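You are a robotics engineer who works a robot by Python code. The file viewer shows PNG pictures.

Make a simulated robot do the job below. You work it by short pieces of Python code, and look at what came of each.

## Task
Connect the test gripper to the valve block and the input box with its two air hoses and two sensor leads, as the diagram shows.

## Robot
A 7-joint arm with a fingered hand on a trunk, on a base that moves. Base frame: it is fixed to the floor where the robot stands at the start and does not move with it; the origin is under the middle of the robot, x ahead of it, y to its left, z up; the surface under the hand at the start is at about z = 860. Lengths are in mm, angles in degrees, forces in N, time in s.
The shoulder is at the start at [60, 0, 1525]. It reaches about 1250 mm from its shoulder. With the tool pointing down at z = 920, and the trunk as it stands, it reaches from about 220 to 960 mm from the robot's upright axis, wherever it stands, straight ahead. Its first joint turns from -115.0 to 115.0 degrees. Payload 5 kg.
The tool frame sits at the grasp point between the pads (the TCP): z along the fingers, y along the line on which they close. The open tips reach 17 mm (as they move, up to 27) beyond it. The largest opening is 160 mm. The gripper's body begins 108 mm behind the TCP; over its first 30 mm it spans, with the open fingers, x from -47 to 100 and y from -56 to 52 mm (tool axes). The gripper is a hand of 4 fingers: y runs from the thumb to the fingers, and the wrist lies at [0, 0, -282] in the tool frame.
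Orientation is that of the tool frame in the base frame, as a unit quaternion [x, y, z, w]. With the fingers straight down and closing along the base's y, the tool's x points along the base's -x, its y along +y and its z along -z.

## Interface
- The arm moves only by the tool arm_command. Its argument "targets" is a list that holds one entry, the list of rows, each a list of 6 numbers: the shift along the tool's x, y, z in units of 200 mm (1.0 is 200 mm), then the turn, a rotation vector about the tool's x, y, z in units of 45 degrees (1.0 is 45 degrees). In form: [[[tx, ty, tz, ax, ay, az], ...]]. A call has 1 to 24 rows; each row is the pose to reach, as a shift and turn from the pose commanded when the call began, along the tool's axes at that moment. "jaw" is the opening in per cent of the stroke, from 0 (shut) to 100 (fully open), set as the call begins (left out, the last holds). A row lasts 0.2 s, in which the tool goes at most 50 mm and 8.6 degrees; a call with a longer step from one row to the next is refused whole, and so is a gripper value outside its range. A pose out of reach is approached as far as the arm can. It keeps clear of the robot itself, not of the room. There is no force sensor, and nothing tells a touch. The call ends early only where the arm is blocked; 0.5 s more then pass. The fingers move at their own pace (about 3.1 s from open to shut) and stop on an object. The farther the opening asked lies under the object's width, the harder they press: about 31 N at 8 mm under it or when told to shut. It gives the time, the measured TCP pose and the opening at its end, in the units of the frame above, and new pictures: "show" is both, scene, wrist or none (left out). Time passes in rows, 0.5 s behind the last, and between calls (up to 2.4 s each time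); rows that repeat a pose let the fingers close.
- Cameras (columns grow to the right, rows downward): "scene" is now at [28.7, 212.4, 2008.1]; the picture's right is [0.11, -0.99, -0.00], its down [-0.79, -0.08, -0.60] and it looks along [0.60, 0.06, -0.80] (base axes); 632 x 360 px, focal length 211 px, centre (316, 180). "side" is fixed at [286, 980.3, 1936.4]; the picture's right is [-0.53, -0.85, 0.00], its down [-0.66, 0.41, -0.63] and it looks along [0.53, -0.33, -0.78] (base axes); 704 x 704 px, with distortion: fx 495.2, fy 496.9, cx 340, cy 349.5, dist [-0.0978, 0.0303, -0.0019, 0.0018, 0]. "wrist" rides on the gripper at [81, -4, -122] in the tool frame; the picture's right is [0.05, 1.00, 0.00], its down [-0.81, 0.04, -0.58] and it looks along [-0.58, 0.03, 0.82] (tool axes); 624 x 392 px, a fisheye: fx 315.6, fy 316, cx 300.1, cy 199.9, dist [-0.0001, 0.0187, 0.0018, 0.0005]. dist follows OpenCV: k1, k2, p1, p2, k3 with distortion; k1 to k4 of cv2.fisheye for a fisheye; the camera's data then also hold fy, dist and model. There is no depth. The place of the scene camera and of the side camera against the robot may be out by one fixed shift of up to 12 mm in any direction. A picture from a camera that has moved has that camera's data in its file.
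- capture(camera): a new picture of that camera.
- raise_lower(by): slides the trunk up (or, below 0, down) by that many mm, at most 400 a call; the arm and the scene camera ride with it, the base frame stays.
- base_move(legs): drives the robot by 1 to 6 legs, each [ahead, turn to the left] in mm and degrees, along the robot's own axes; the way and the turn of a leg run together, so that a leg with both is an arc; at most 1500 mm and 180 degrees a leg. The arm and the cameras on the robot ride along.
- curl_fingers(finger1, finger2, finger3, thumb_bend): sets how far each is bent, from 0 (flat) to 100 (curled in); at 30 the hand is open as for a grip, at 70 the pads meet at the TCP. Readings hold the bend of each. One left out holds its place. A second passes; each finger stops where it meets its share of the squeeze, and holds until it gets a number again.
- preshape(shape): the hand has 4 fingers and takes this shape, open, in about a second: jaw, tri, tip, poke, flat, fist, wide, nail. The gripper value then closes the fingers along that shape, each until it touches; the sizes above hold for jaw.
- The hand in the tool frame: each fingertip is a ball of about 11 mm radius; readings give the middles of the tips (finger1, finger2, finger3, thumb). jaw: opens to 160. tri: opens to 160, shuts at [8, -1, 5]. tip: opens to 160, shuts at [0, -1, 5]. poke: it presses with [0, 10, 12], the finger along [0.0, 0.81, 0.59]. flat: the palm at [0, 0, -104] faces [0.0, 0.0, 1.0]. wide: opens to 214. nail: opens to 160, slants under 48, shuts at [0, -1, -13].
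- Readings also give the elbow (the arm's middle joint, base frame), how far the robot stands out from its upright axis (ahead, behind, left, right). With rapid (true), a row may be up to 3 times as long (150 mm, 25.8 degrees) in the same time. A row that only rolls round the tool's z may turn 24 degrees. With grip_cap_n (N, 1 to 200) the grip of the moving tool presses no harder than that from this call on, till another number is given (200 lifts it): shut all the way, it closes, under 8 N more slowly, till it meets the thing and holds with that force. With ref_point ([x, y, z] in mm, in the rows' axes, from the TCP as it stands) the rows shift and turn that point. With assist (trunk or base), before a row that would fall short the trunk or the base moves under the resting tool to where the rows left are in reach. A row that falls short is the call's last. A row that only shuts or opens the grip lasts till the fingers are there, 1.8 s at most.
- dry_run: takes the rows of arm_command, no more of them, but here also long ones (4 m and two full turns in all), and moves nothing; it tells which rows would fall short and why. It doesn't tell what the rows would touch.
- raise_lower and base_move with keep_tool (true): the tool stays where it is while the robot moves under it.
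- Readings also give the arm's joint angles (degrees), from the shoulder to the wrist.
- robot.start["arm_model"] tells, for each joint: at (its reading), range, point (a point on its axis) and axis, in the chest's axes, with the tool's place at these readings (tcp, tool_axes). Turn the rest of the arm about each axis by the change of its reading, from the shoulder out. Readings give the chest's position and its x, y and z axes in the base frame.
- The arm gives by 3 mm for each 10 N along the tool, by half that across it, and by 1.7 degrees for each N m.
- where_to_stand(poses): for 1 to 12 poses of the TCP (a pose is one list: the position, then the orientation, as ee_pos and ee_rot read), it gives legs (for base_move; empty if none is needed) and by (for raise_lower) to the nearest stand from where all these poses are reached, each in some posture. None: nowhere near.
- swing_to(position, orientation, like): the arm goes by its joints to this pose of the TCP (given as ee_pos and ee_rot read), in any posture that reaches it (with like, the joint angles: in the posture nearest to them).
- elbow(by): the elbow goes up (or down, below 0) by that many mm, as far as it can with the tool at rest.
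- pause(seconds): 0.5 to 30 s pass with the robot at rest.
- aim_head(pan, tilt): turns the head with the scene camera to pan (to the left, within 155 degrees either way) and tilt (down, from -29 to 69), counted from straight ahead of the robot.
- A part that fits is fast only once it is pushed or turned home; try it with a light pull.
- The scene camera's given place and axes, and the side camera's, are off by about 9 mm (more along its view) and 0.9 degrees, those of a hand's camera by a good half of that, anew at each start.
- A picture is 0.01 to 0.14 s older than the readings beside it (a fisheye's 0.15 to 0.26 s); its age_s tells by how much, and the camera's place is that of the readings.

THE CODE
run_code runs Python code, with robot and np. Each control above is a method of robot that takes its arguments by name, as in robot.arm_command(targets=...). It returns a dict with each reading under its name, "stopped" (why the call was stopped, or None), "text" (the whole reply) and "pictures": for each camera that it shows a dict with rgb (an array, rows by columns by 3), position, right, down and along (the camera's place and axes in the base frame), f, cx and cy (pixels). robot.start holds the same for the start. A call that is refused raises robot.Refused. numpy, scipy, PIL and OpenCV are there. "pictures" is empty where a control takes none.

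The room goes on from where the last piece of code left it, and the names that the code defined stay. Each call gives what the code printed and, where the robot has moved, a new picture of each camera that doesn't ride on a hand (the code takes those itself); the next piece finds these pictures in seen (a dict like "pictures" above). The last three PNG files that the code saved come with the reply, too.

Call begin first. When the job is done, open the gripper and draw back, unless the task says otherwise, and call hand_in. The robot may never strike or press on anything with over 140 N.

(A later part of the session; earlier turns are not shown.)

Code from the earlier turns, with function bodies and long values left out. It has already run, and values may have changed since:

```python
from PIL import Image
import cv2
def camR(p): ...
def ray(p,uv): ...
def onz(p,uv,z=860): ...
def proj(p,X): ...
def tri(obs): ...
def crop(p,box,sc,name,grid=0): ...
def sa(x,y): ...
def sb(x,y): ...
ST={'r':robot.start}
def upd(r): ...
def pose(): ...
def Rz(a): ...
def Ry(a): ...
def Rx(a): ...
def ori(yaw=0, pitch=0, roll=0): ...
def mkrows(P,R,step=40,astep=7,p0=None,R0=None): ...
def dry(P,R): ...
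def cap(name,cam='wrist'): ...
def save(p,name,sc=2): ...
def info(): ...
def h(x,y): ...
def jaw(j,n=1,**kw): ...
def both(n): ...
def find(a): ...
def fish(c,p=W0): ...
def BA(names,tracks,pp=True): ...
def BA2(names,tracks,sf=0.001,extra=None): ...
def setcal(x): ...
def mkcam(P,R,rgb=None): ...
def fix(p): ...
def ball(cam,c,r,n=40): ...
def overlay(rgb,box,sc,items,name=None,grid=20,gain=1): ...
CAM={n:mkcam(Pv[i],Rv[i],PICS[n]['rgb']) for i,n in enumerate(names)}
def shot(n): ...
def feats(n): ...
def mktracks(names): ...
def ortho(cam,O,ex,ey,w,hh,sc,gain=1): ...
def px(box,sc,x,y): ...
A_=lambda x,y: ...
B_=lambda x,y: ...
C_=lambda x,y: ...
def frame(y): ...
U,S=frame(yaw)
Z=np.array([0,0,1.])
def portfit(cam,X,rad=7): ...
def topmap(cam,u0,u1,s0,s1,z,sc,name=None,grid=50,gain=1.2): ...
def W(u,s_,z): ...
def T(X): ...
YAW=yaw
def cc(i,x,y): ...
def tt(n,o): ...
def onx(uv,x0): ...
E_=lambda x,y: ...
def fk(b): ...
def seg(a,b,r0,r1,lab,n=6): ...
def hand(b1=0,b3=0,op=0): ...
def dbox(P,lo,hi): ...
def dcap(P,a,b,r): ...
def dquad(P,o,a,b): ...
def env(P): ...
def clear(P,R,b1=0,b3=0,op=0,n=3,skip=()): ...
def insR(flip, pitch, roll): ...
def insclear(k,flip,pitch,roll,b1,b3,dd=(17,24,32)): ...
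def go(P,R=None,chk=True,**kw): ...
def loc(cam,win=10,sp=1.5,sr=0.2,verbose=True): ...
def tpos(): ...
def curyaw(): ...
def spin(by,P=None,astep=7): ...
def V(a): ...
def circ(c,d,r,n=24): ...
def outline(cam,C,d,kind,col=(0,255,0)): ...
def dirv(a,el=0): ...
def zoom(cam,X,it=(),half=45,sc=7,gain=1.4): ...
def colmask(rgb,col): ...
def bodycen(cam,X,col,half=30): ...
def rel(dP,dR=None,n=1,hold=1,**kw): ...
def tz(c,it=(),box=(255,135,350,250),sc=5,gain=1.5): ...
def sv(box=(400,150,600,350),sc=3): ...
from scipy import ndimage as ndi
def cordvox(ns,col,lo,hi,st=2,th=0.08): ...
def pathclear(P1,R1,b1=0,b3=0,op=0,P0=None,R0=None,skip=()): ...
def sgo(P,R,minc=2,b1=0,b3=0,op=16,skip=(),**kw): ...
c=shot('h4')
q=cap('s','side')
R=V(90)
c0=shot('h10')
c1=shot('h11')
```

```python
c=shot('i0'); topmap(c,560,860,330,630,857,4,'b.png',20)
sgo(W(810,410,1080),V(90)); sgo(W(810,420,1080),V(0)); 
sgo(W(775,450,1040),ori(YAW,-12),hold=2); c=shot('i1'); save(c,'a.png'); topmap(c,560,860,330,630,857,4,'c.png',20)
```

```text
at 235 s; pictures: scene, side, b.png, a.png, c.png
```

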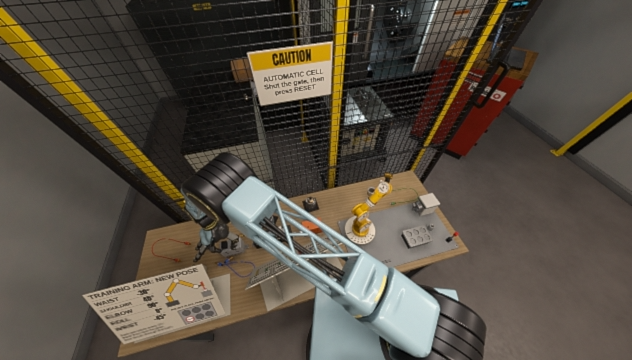

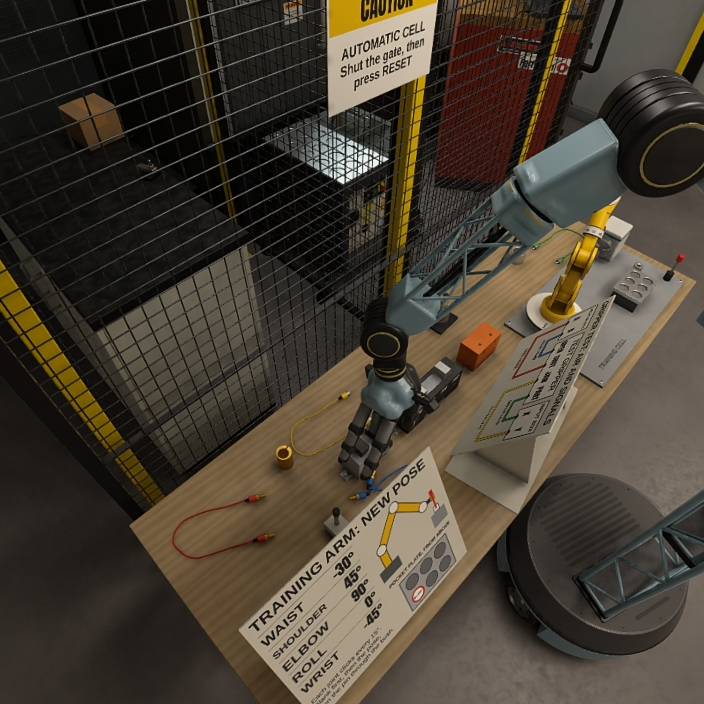

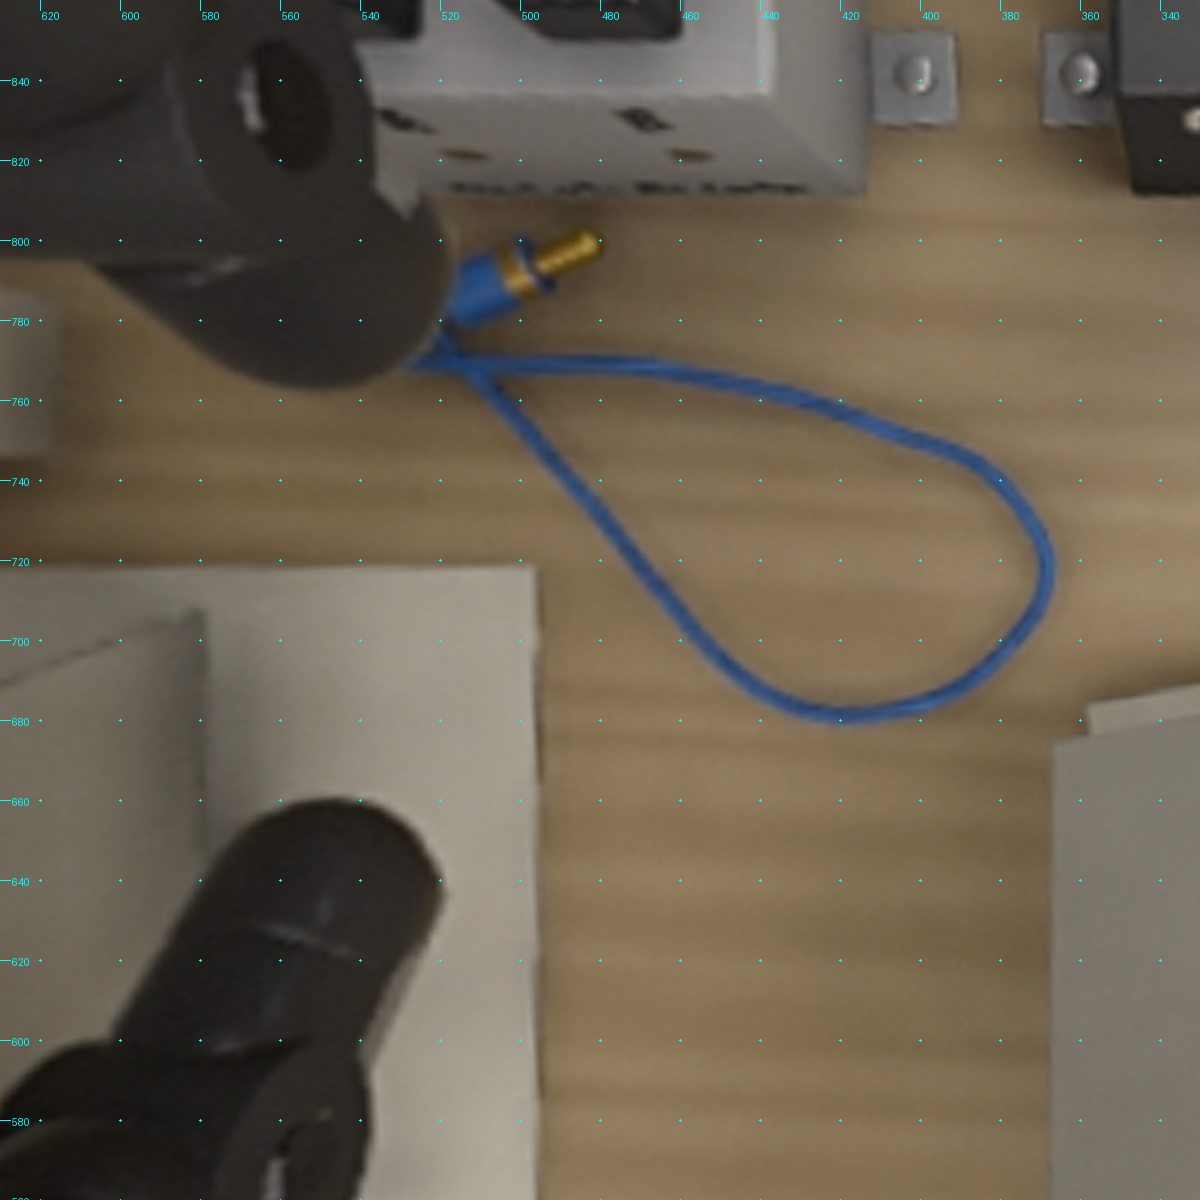

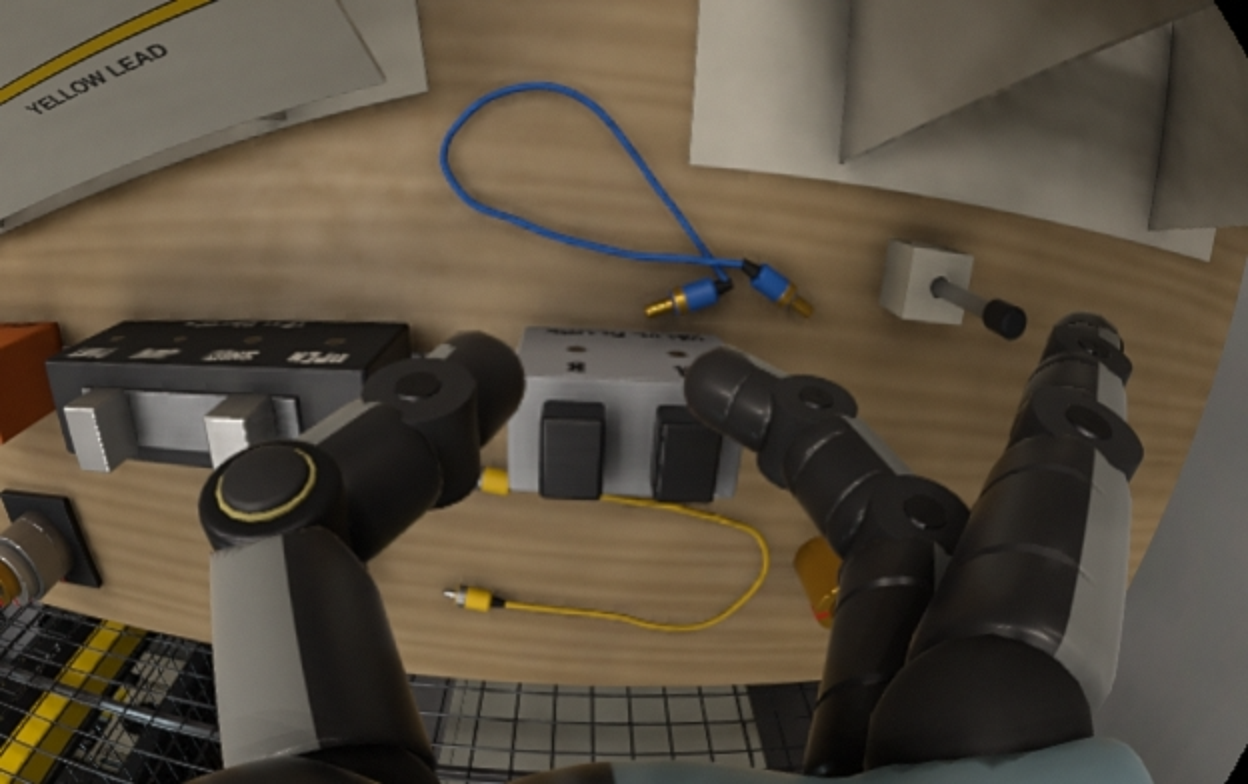

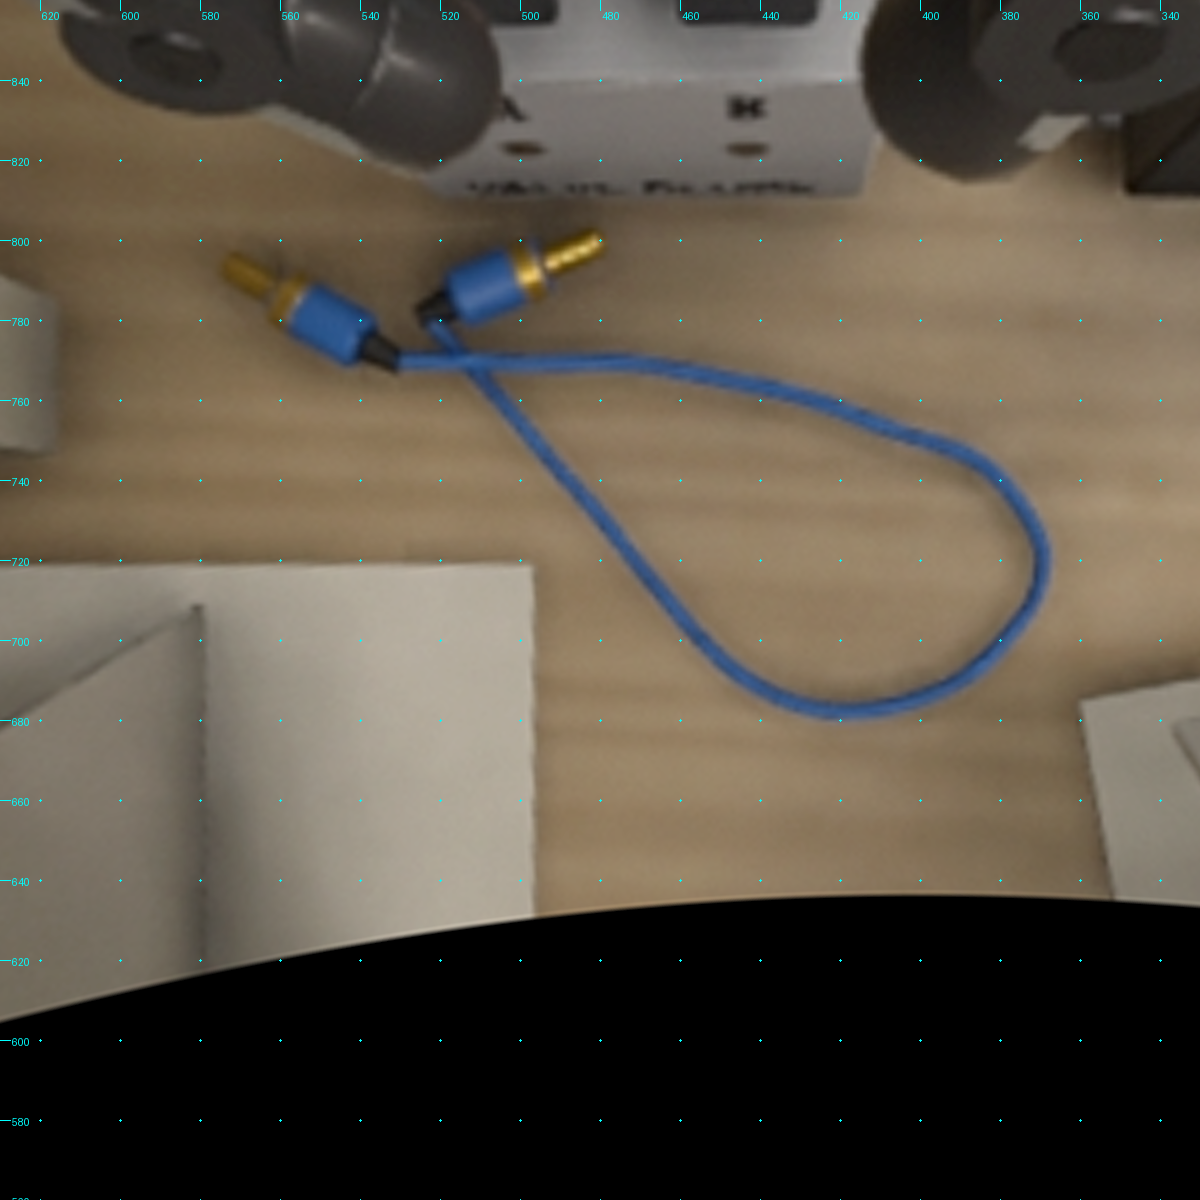

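```python
def curl(n=5,**kw):
    idx={'finger1':0,'finger2':1,'finger3':2,'thumb_bend':3}
    for i in range(n):
        r=upd(robot.curl_fingers(**kw))
        if all(abs(r['bend'][idx[k]]-v)<=2 for k,v in kw.items()): break
    return r
sgo(W(830,470,1080),V(0)); jaw(20,1); jaw(20,1)
r=curl(finger3=100); print(r['bend'],r['fingertips'])
Pg=W(779.5,549,857.5); R=V(78); GH=np.array([0,-1,9.3])
print(clear(Pg-R@GH,R,0,100,16,n=6))
sgo(W(830,500,1080),R,b3=100); 
sgo(Pg-R@GH+110*Z+25*U,R,b3=100); sgo(Pg-R@GH+50*Z,R,b3=100,hold=1); c=shot('j0'); info()
save(c,'a.png'); topmap(c,730,830,480,600,857.5,8,'b.png',10)
```

```text
[1.0, 62.0, 91.0, 62.0] [[30.4, 125.4, -14.9], [-0.1, 25.6, 7.0], [-29.9, -26.1, -29.3], [-0.2, -30.1, 3.6]]
[(1.3, 'valve', 'th'), (15.5, 'rib2', 'f2'), (15.8, 'sol', 'th'), (18.4, 'table', 'f2'), (26.8, 'sign2', 'wrist'), (33.4, 'lever', 'f3')]
pos [638.6, 706.0, 917.7] rot [0.711, -0.703, 0.001, 0.002] w 142.9 J [-66.5, 85.4, 11.6, 56.6, -18.3, 39.8, -106.4] elbow [536.0, 396.5, 1531.1] base [231.6, -33.3, -7.5] chest [230.3, -30.0, 1530.8]
at 250 s; pictures: scene, side, a.png, b.png
```

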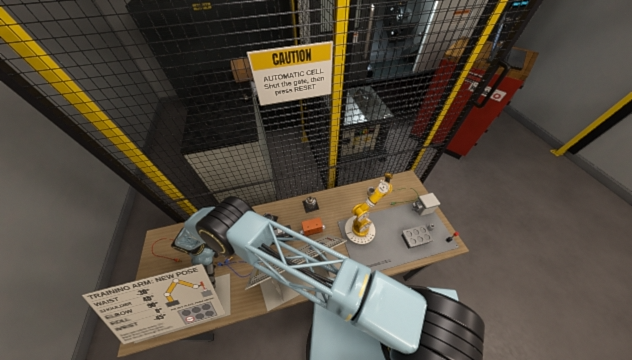

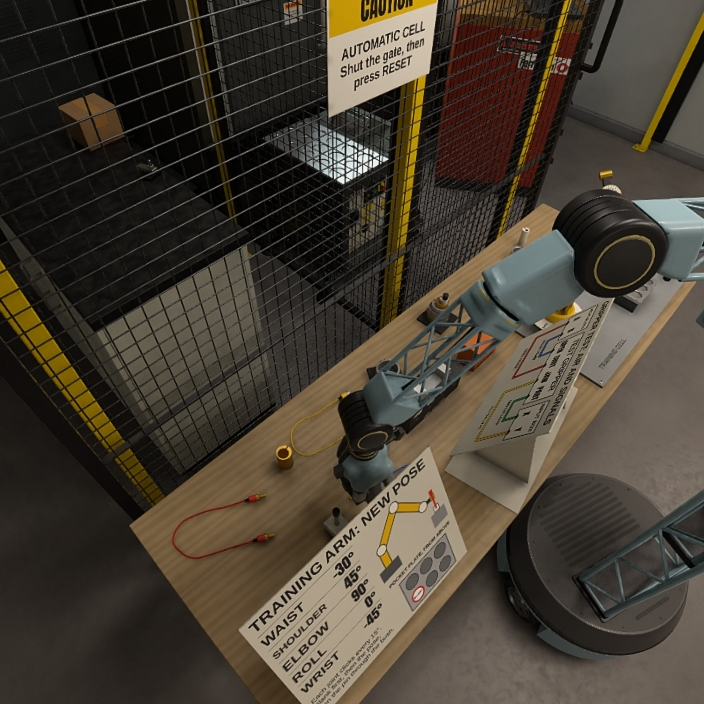

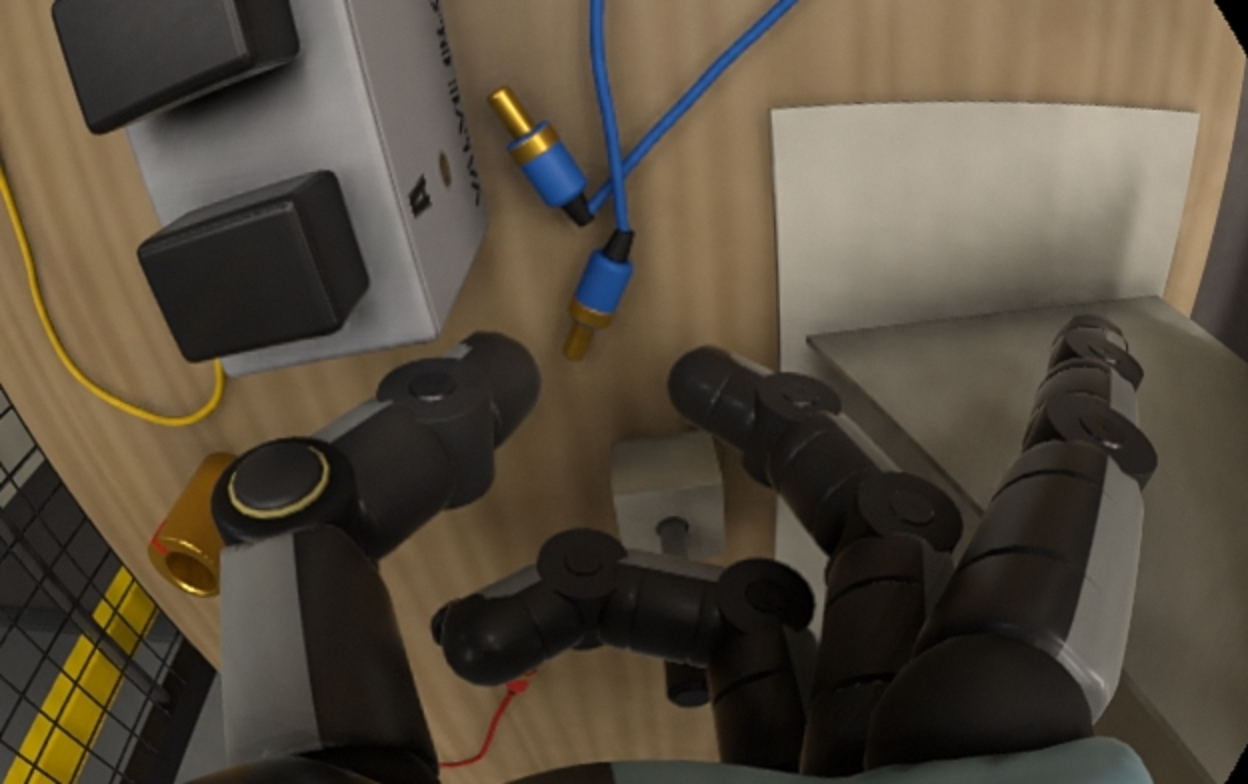

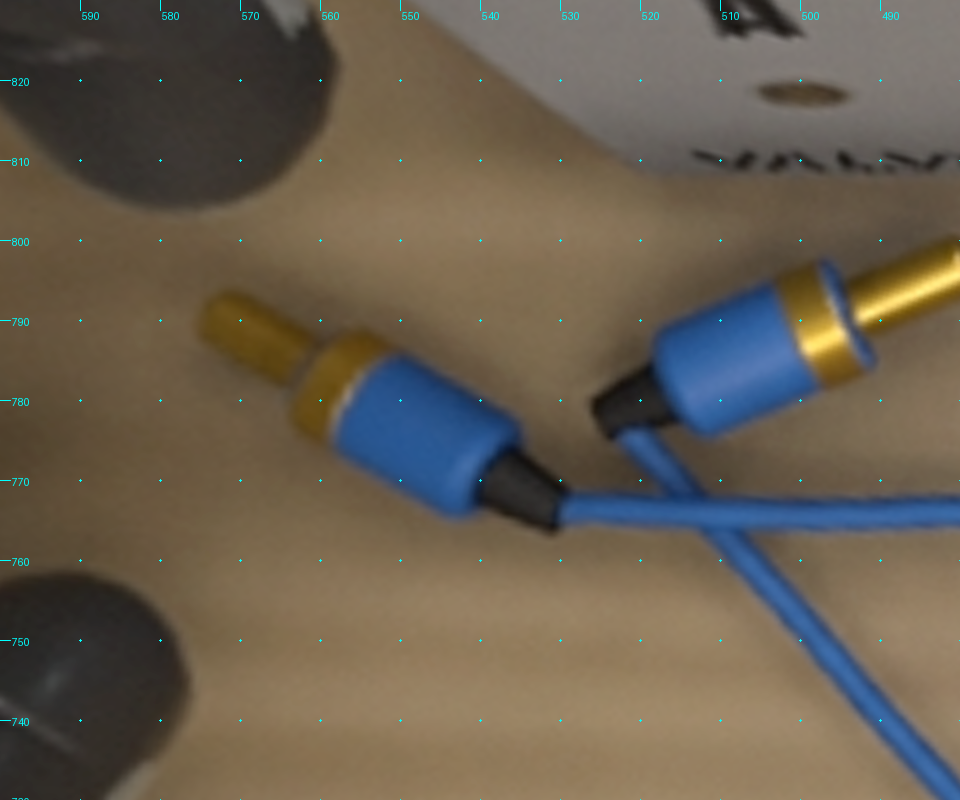

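```python
Pg=W(777,549,857.5); R=V(81)
go(Pg-R@GH+0.7*Z,R,step=10,hold=2,grip_cap_n=15); c0=shot('j1'); print(tpos())
for i in range(2):
    r=upd(robot.curl_fingers(finger2=76,thumb_bend=76)); print(r['bend'],r['fingertips'])
c1=shot('j2'); rel(12*Z,n=2); c2=shot('j3'); print(ST['r']['fingertips'])
Image.fromarray(np.hstack([tz(c) for c in (c0,c1,c2)])).save('a.png')
```

```text
[775.9 549.  868.1]
[1.0, 67.0, 100.0, 65.0] [[30.4, 125.4, -14.9], [-0.6, 18.6, 3.6], [-30.1, -24.8, -52.5], [-0.7, -19.0, 2.9]]
[1.0, 69.0, 100.0, 68.0] [[30.4, 125.4, -14.9], [0.2, 15.1, 1.8], [-30.1, -24.8, -52.5], [0.1, -14.7, 2.9]]
[[30.4, 125.4, -14.9], [0.2, 15.1, 1.8], [-30.1, -24.8, -52.5], [0.1, -14.7, 2.9]]
at 255 s; pictures: scene, side, a.png
```

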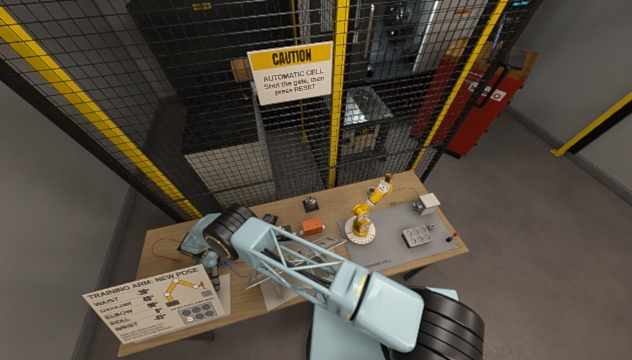

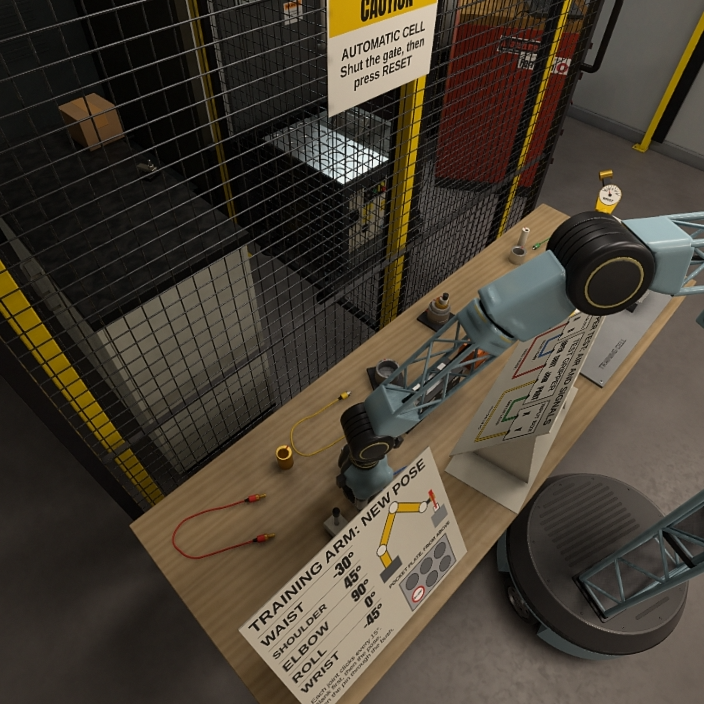

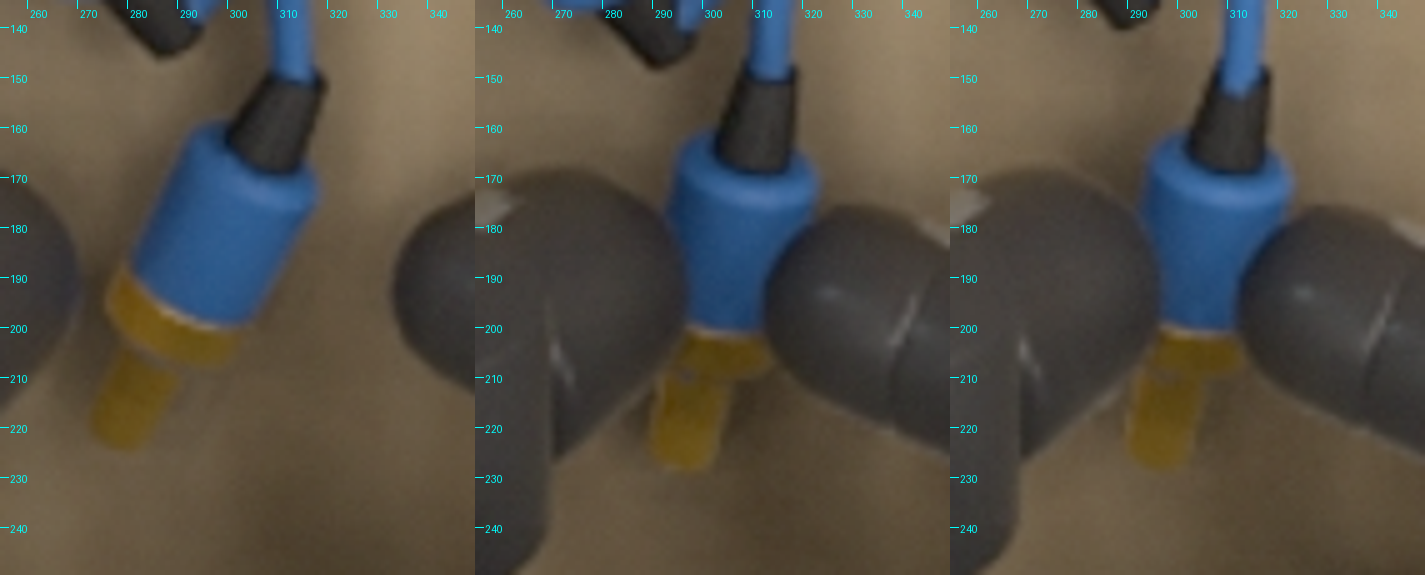

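```python
sgo(W(750,520,884),V(75),b3=100,op=0,step=15,minc=0)
sgo(W(745,405,884),V(8),b3=100,op=0,step=15,minc=0); c0=shot('j4')
go(W(745,405,869),V(8),step=8,hold=1)
r=upd(robot.curl_fingers(finger2=60,thumb_bend=60)); print(r['fingertips'])
go(W(750,410,980),V(5),step=20); r=upd(robot.preshape(shape='nail')); r=jaw(18,1); r=jaw(18,1);r=jaw(18,1); print(r['width'],r['fingertips'])
c=shot('j5'); save(c,'a.png'); topmap(c,620,830,280,580,857.5,4,'b.png',20)
```

```text
Traceback (most recent call last):
  File "code41", line 2, in <module>
    sgo(W(750,520,884),V(75),b3=100,op=0,step=15,minc=0)
    ~~~^^^^^^^^^^^^^^^^^^^^^^^^^^^^^^^^^^^^^^^^^^^^^^^^^
  File "code32", line 8, in sgo
    if c[0]<minc: raise RuntimeError('clearance %s'%(c,))
                  ^^^^^^^^^^^^^^^^^^^^^^^^^^^^^^^^^^^^^^^
RuntimeError: clearance (-11.8, 'valve', 'th', np.float64(0.5))
at 255 s; pictures: none, as the robot has not moved
```

```python
sgo(W(770,549,937),V(81),b3=100,op=0,step=20,minc=-1)
sgo(W(758,470,937),V(50),b3=100,op=0,step=20,minc=0)
sgo(W(748,405,900),V(8),b3=100,op=0,step=20,minc=0); c0=shot('j4'); print(ST['r']['fingertips'])
go(W(748,405,869),V(8),step=10,hold=1)
r=upd(robot.curl_fingers(finger2=60,thumb_bend=60)); print(r['fingertips'])
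go(W(755,410,980),V(5),step=20); r=upd(robot.preshape(shape='nail')); r=jaw(18,1); r=jaw(18,1);r=jaw(18,1); print(r['width'],r['fingertips'])
c=shot('j5'); save(c,'a.png'); topmap(c,620,830,280,580,857.5,4,'b.png',20); Image.fromarray(tz(c0)).save('c.png')
```

```text
[[30.4, 125.4, -14.9], [-0.1, 8.5, -0.9], [-30.1, -24.8, -52.5], [-0.1, -12.3, 1.3]]
[[30.4, 125.4, -14.9], [0.7, 29.8, 5.9], [-30.1, -24.8, -52.5], [0.0, -26.3, 1.4]]
30.4 [[30.4, 125.4, -14.9], [-0.7, 25.3, -12.3], [-30.4, 124.2, -15.0], [-0.4, -28.8, -13.9]]
at 269 s; pictures: scene, side, a.png, b.png, c.png
```

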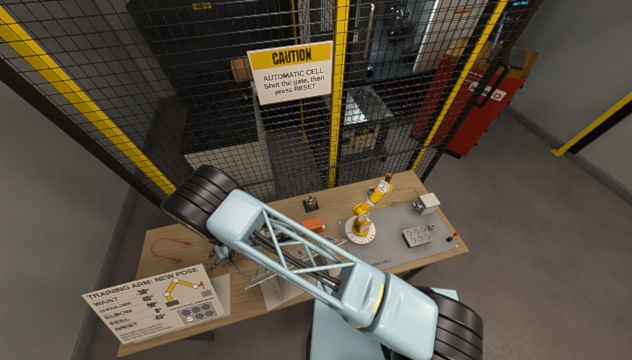

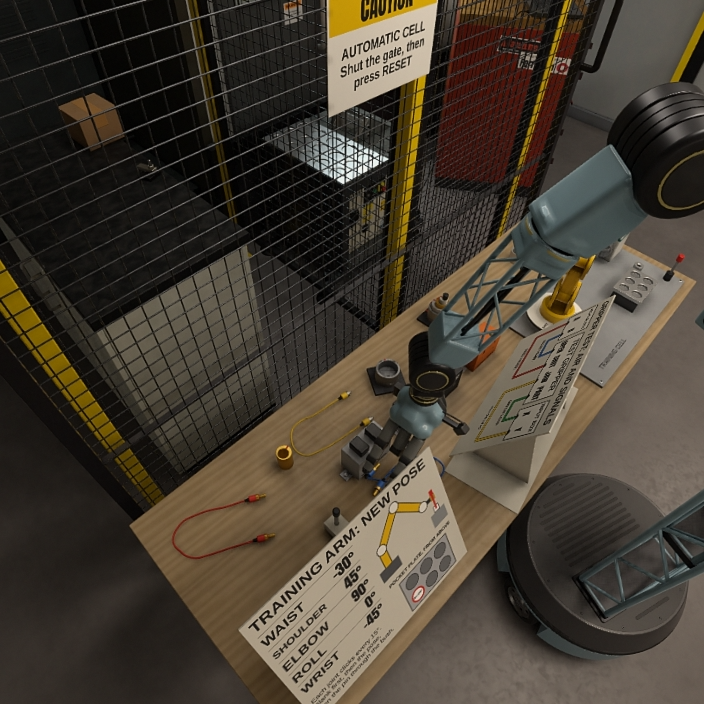

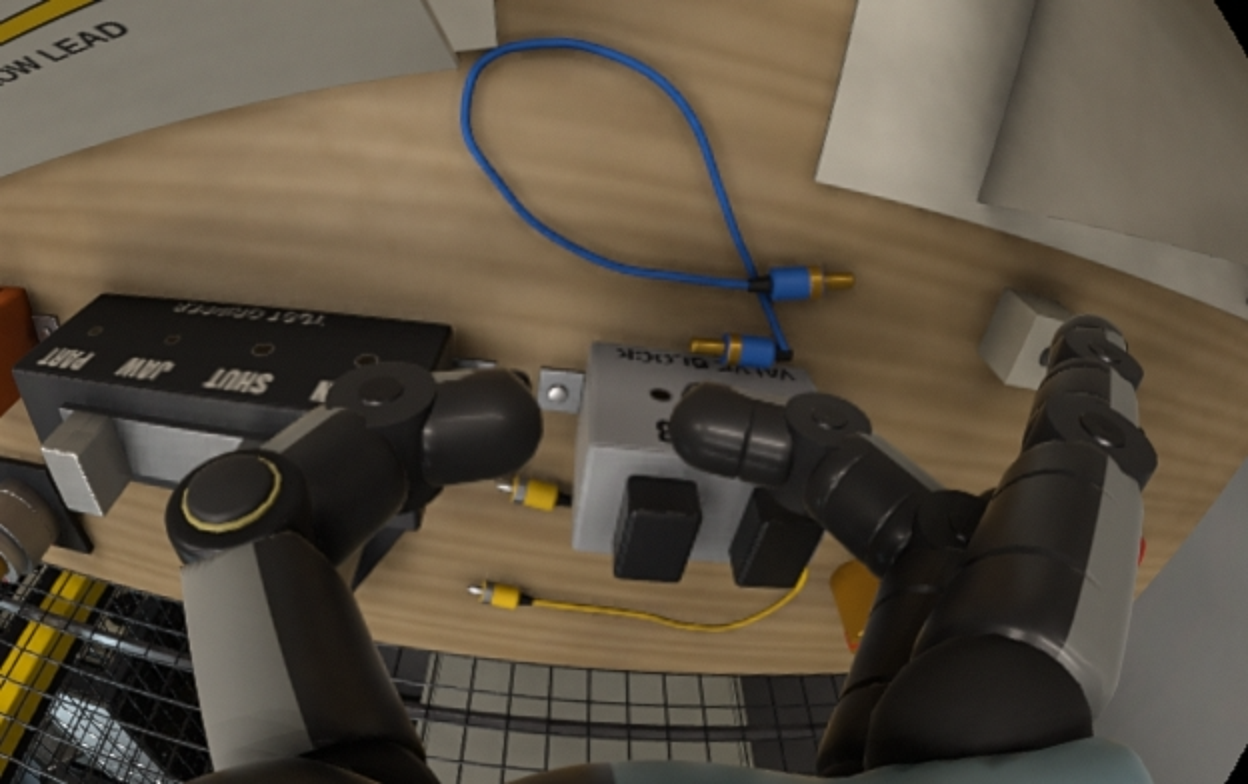

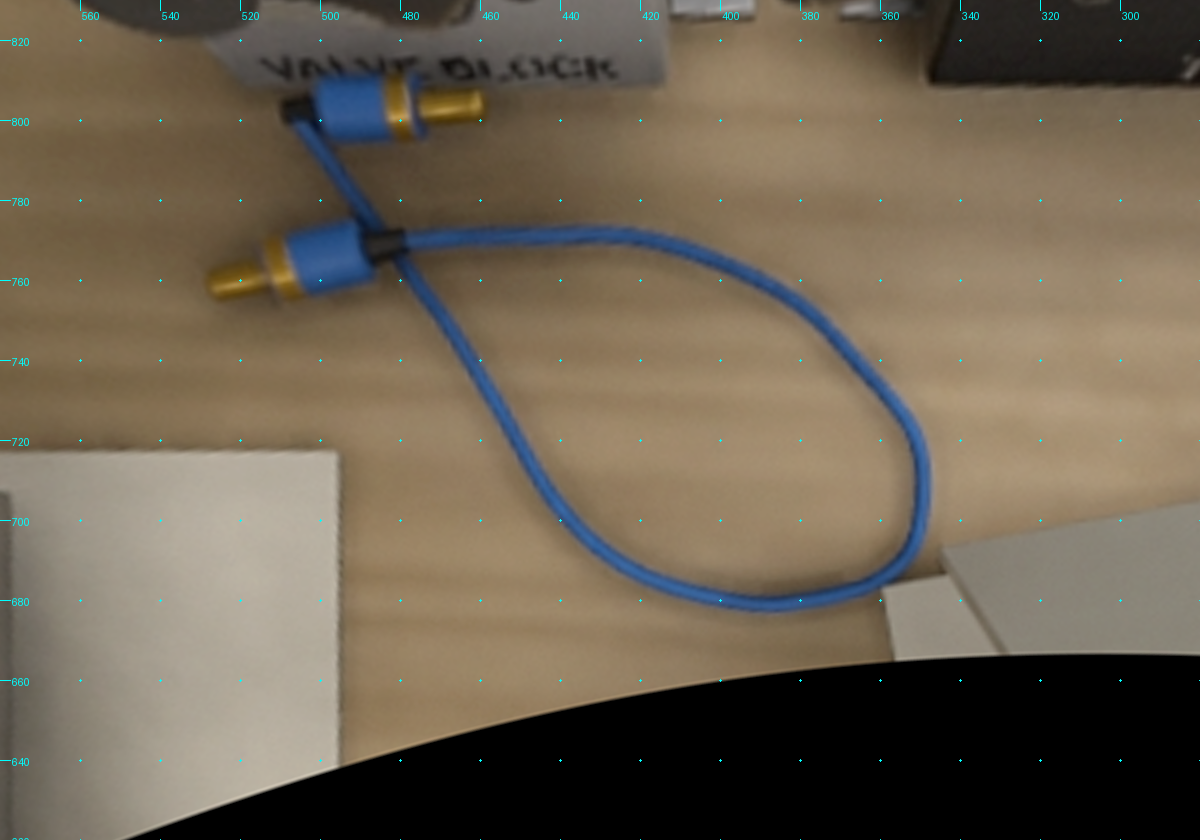

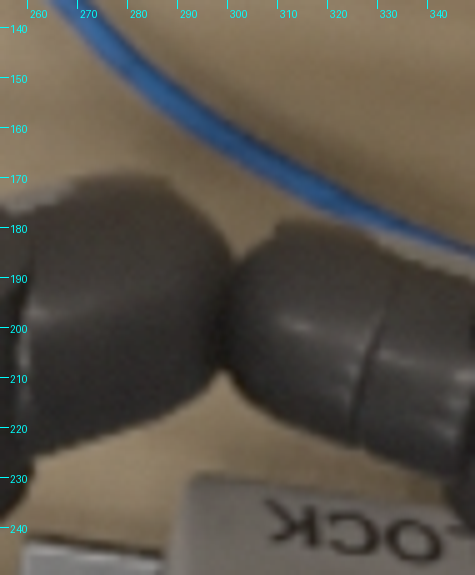

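```python
sgo(W(770,340,1000),V(0),hold=1); shot('j6')
sgo(W(800,400,1000),ori(YAW,-20),hold=1); shot('j7')
sgo(W(790,470,1010),ori(YAW,-10),hold=1); shot('j8')
def cordcurve(cam,col,X0,X1=None,th=0.05):
    m=cv2.resize(colmask(cam['rgb'],col),None,fx=3,fy=3,interpolation=cv2.INTER_CUBIC)
    return cv2.GaussianBlur(m,(0,0),4)
def cordheights(ns,col,pts2,ref):
    M={n:cordcurve(CAM[n],col,None) for n in ns}
    for (u_,s_) in pts2:
        uv=proj(CAM[ref],W(u_,s_,857.5)); zs=np.arange(846,930,0.5); X=np.array([onz(CAM[ref],uv,z) for z in zs]); sc=0
        for n in ns:
            q=(proj(CAM[n],X)+.5)*3-.5; sc=sc+ndi.map_coordinates(M[n],[q[:,1],q[:,0]],order=1,mode='constant',cval=-.3)
        print((u_,s_),T(X[sc.argmax()]),round(sc.max(),2))
cordheights(['j6','j7','j8'],'blue',[(770,470),(771.5,440),(770,418),(764,400),(752,378),(737,363),(720,351),(700,350),(687,355),(680,375),(680,398),(687,422),(702,440),(720,450),(740,462)],'j5')
Image.fromarray(np.vstack([CAM['j6']['rgb'],CAM['j7']['rgb']])).resize((1248,1568)).save('a.png')
```

```text
(770, 470) [771.  470.7 855. ] 0.83
(771.5, 440) [772.7 440.5 854.5] 0.8
(770, 418) [772.6 418.6 851. ] 0.82
(764, 400) [767.6 400.1 848. ] 0.85
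(752, 378) [755.  377.3 848.5] 0.93
(737, 363) [738.9 362.1 850.5] 0.94
(720, 351) [721.5 349.7 850. ] 0.99
(700, 350) [700.6 349.2 853. ] 0.94
(687, 355) [687.6 353.6 849. ] 0.51
(680, 375) [680.3 374.5 851.5] 0.91
(680, 398) [680.2 398.  854. ] 0.98
(687, 422) [687.6 422.8 850. ] 1.0
(702, 440) [703.3 441.7 847.5] 1.01
(720, 450) [721.2 451.3 851.5] 1.02
(740, 462) [742.3 464.1 849.5] 1.03
at 273 s; pictures: scene, side, a.png
```

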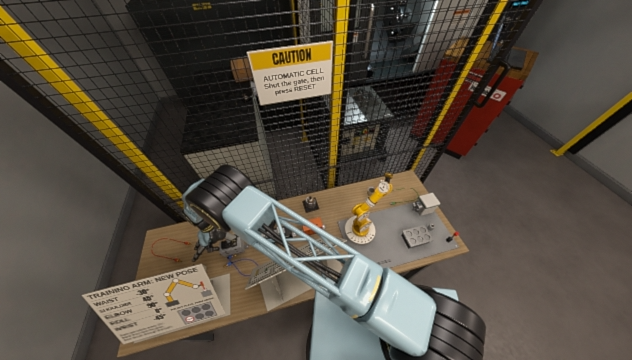

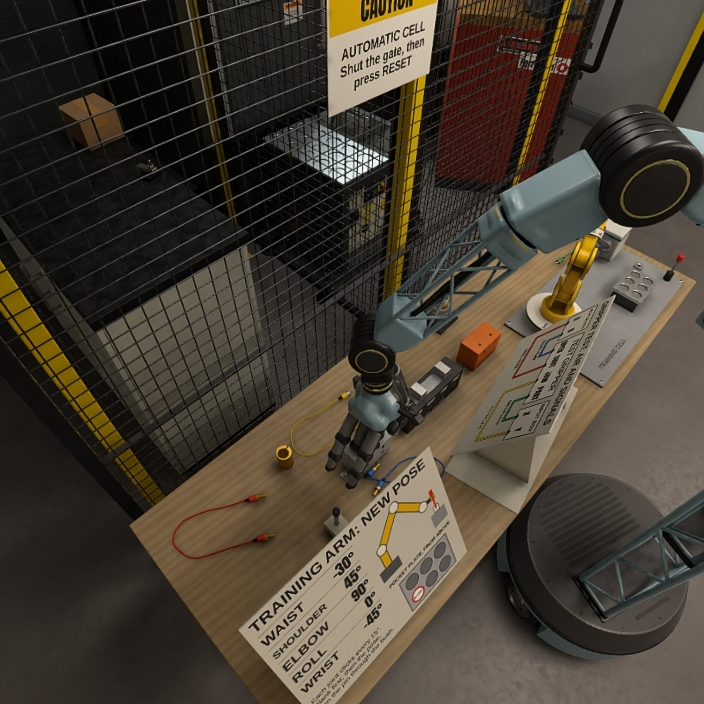

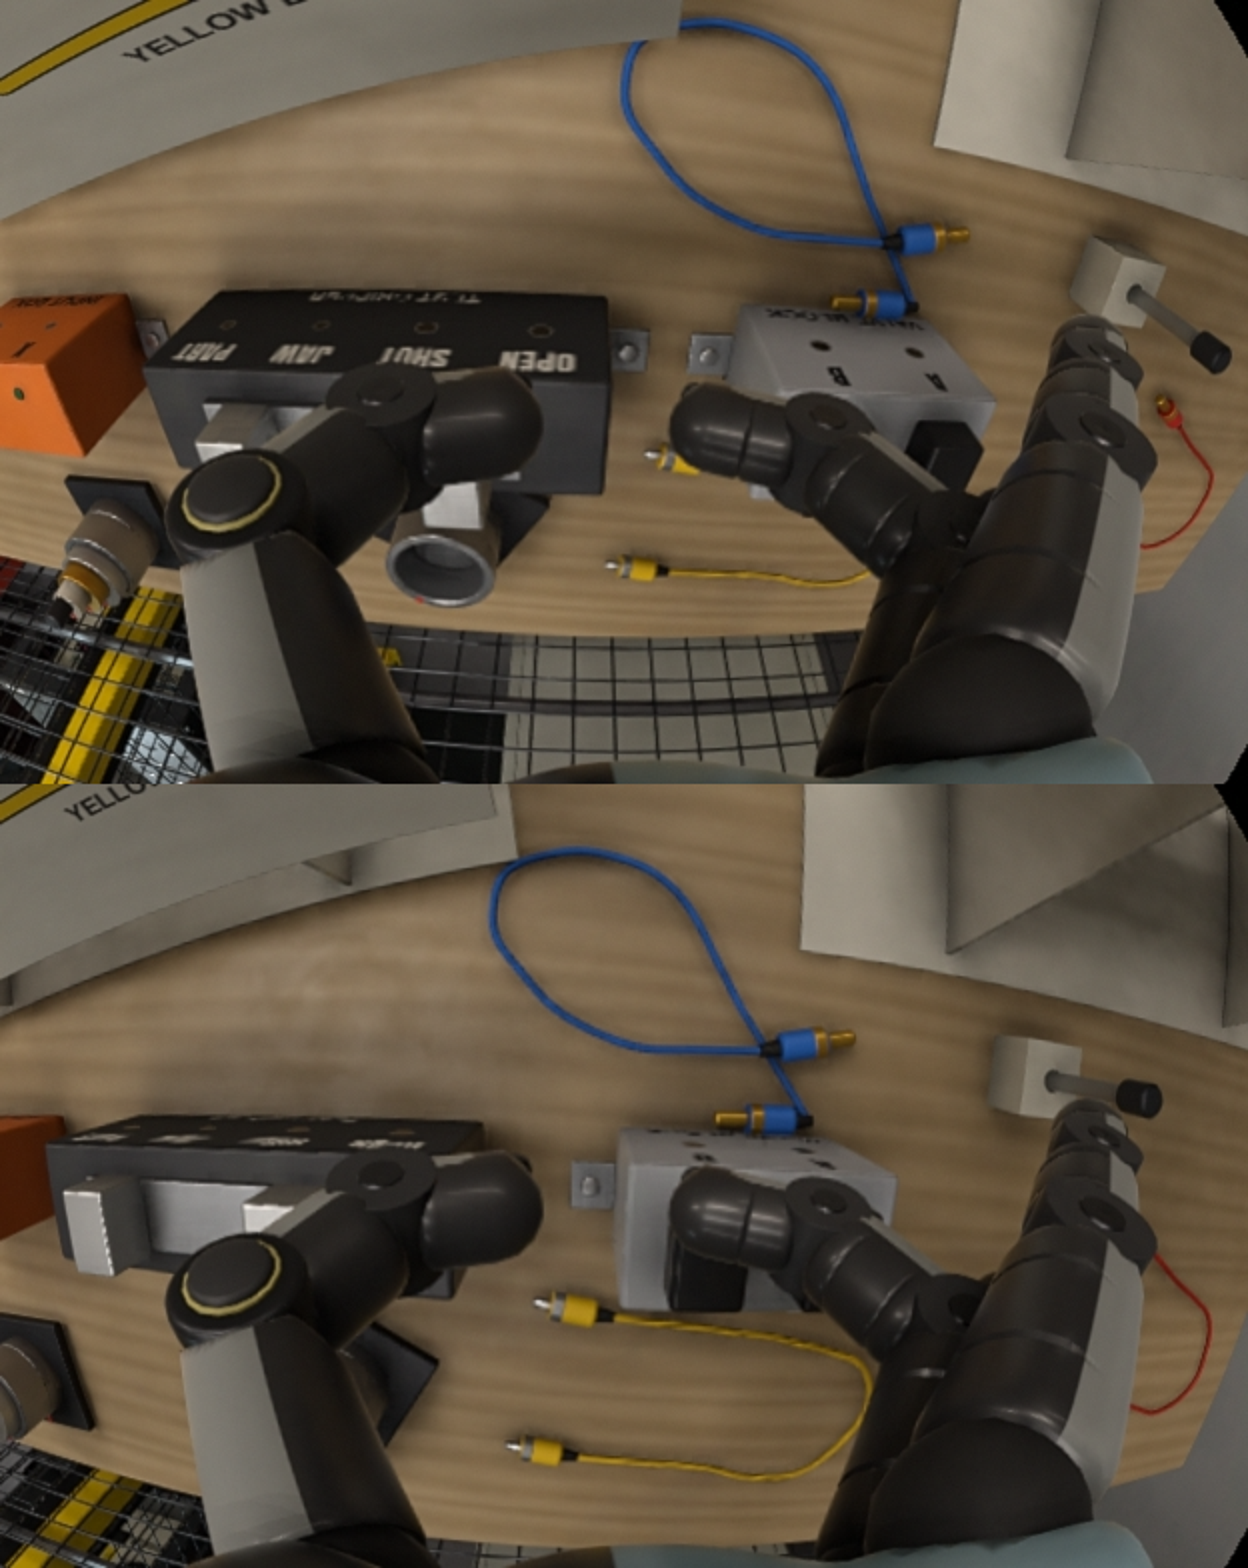

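```python
sgo(W(900,420,1050),V(0)); spin(-97,W(1001,385,1000)); info()
Pg=W(1001,382,858); R=V(-97); GN=np.array([0,-1,-9.])
sgo(Pg-R@GN+45*Z,R,hold=2); c=shot('k0')
topmap(c,960,1040,340,430,858.2,10,'a.png',10); save(c,'b.png')
```

```text
pos [892.1, 593.8, 999.2] rot [0.672, 0.74, 0.002, -0.001] w 30.3 J [-62.6, 83.9, -21.8, 49.8, 28.8, 50.4, 28.0] elbow [587.7, 364.0, 1545.7] base [231.6, -33.3, -7.5] chest [229.4, -29.3, 1532.3]
Traceback (most recent call last):
  File "code44", line 4, in <module>
    sgo(Pg-R@GN+45*Z,R,hold=2); c=shot('k0')
    ~~~^^^^^^^^^^^^^^^^^^^^^^^
  File "code32", line 8, in sgo
    if c[0]<minc: raise RuntimeError('clearance %s'%(c,))
                  ^^^^^^^^^^^^^^^^^^^^^^^^^^^^^^^^^^^^^^^
RuntimeError: clearance (-26.2, 'fence', 'f1', np.float64(1.0))
at 278 s; pictures: scene, side
```

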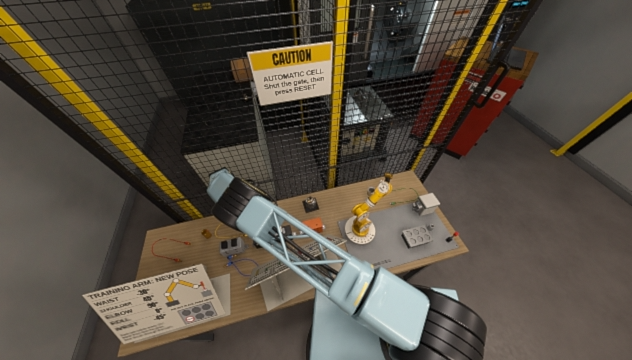

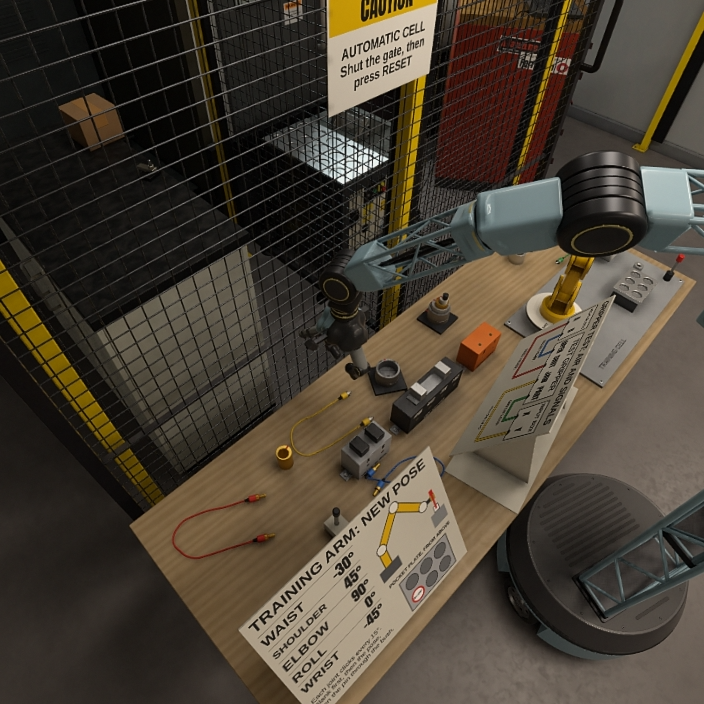

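```python
for n,uv,x0 in [('th IP',(207,198),13),('th MCP',(127,240),15),('f2 DIP',(400,207),10),('f2 PIP',(455,255),11)]: print(n,onx(uv,x0))
_env=env
def env(P):
    D=_env(P); D['fence']=1250-P[:,0]; return D
def hand(b1=0,b3=0,op=0):
    nail=ST['r']['shape']=='nail' if SH[0] is None else SH[0]=='nail'
    L=[]
    for x0,b,lab in ((30,b1,'f1'),(0,66-op/4,'f2'),(-30,b3,'f3')):
        q=[(38,-108)]+list(fk(b)); rr=[14,12,11,10.5]
        if nail and lab=='f2': q=[(38,-108),(65+op/4,-54),(45+op/2,-19),(18+op/2,-12.8)]
        for i in range(3): L+=seg([x0,*q[i]],[x0,*q[i+1]],rr[i],rr[i+1],lab)
    q=[(-40,-110),(-54-op/5,-52.6),(-33-op/2.5,-19),(-21-op/2,4.3)]; rr=[16,15,13,12]
    if nail: q=[(-40,-110),(-67-op/4,-54),(-46-op/2,-21),(-20.5-op/2,-14.2)]
    for i in range(3): L+=seg([0,*q[i]],[0,*q[i+1]],rr[i],rr[i+1],'th')
    for x0 in (-28,0,28):
        for y0 in (-34,0,30): L+=seg([x0,y0,-125],[x0,y0,-150],22,22,'palm',2)
    L+=seg([45,-4,-140],[82,-4,-127],14,14,'cam',3)+[(np.array([83,-4,-126.]),21,'cam')]
    L+=seg([0,0,-170],[0,0,-230],48,48,'wrist',3)+[(np.array([0,0,-282.]),72,'wrist')]
    return np.array([l[0] for l in L]),np.array([l[1] for l in L]),[l[2] for l in L]
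SH=[None]
sgo(Pg-R@GN+45*Z,R,hold=2); c=shot('k0'); info()
topmap(c,960,1040,340,430,858.2,10,'a.png',10); save(c,'b.png')
```

```text
th IP [ 13.  -40.8 -24.5]
th MCP [ 15.  -64.4 -55.9]
f2 DIP [ 10.   43.9 -21.3]
f2 PIP [ 11.   58.5 -53.5]
pos [896.4, 591.4, 893.0] rot [0.673, 0.74, 0.001, -0.001] w 30.3 J [-60.5, 95.3, -22.3, 37.0, 29.1, 51.1, 30.6] elbow [597.7, 343.6, 1435.7] base [231.6, -33.3, -7.5] chest [230.2, -28.7, 1521.7]
at 279 s; pictures: scene, side, a.png, b.png
```

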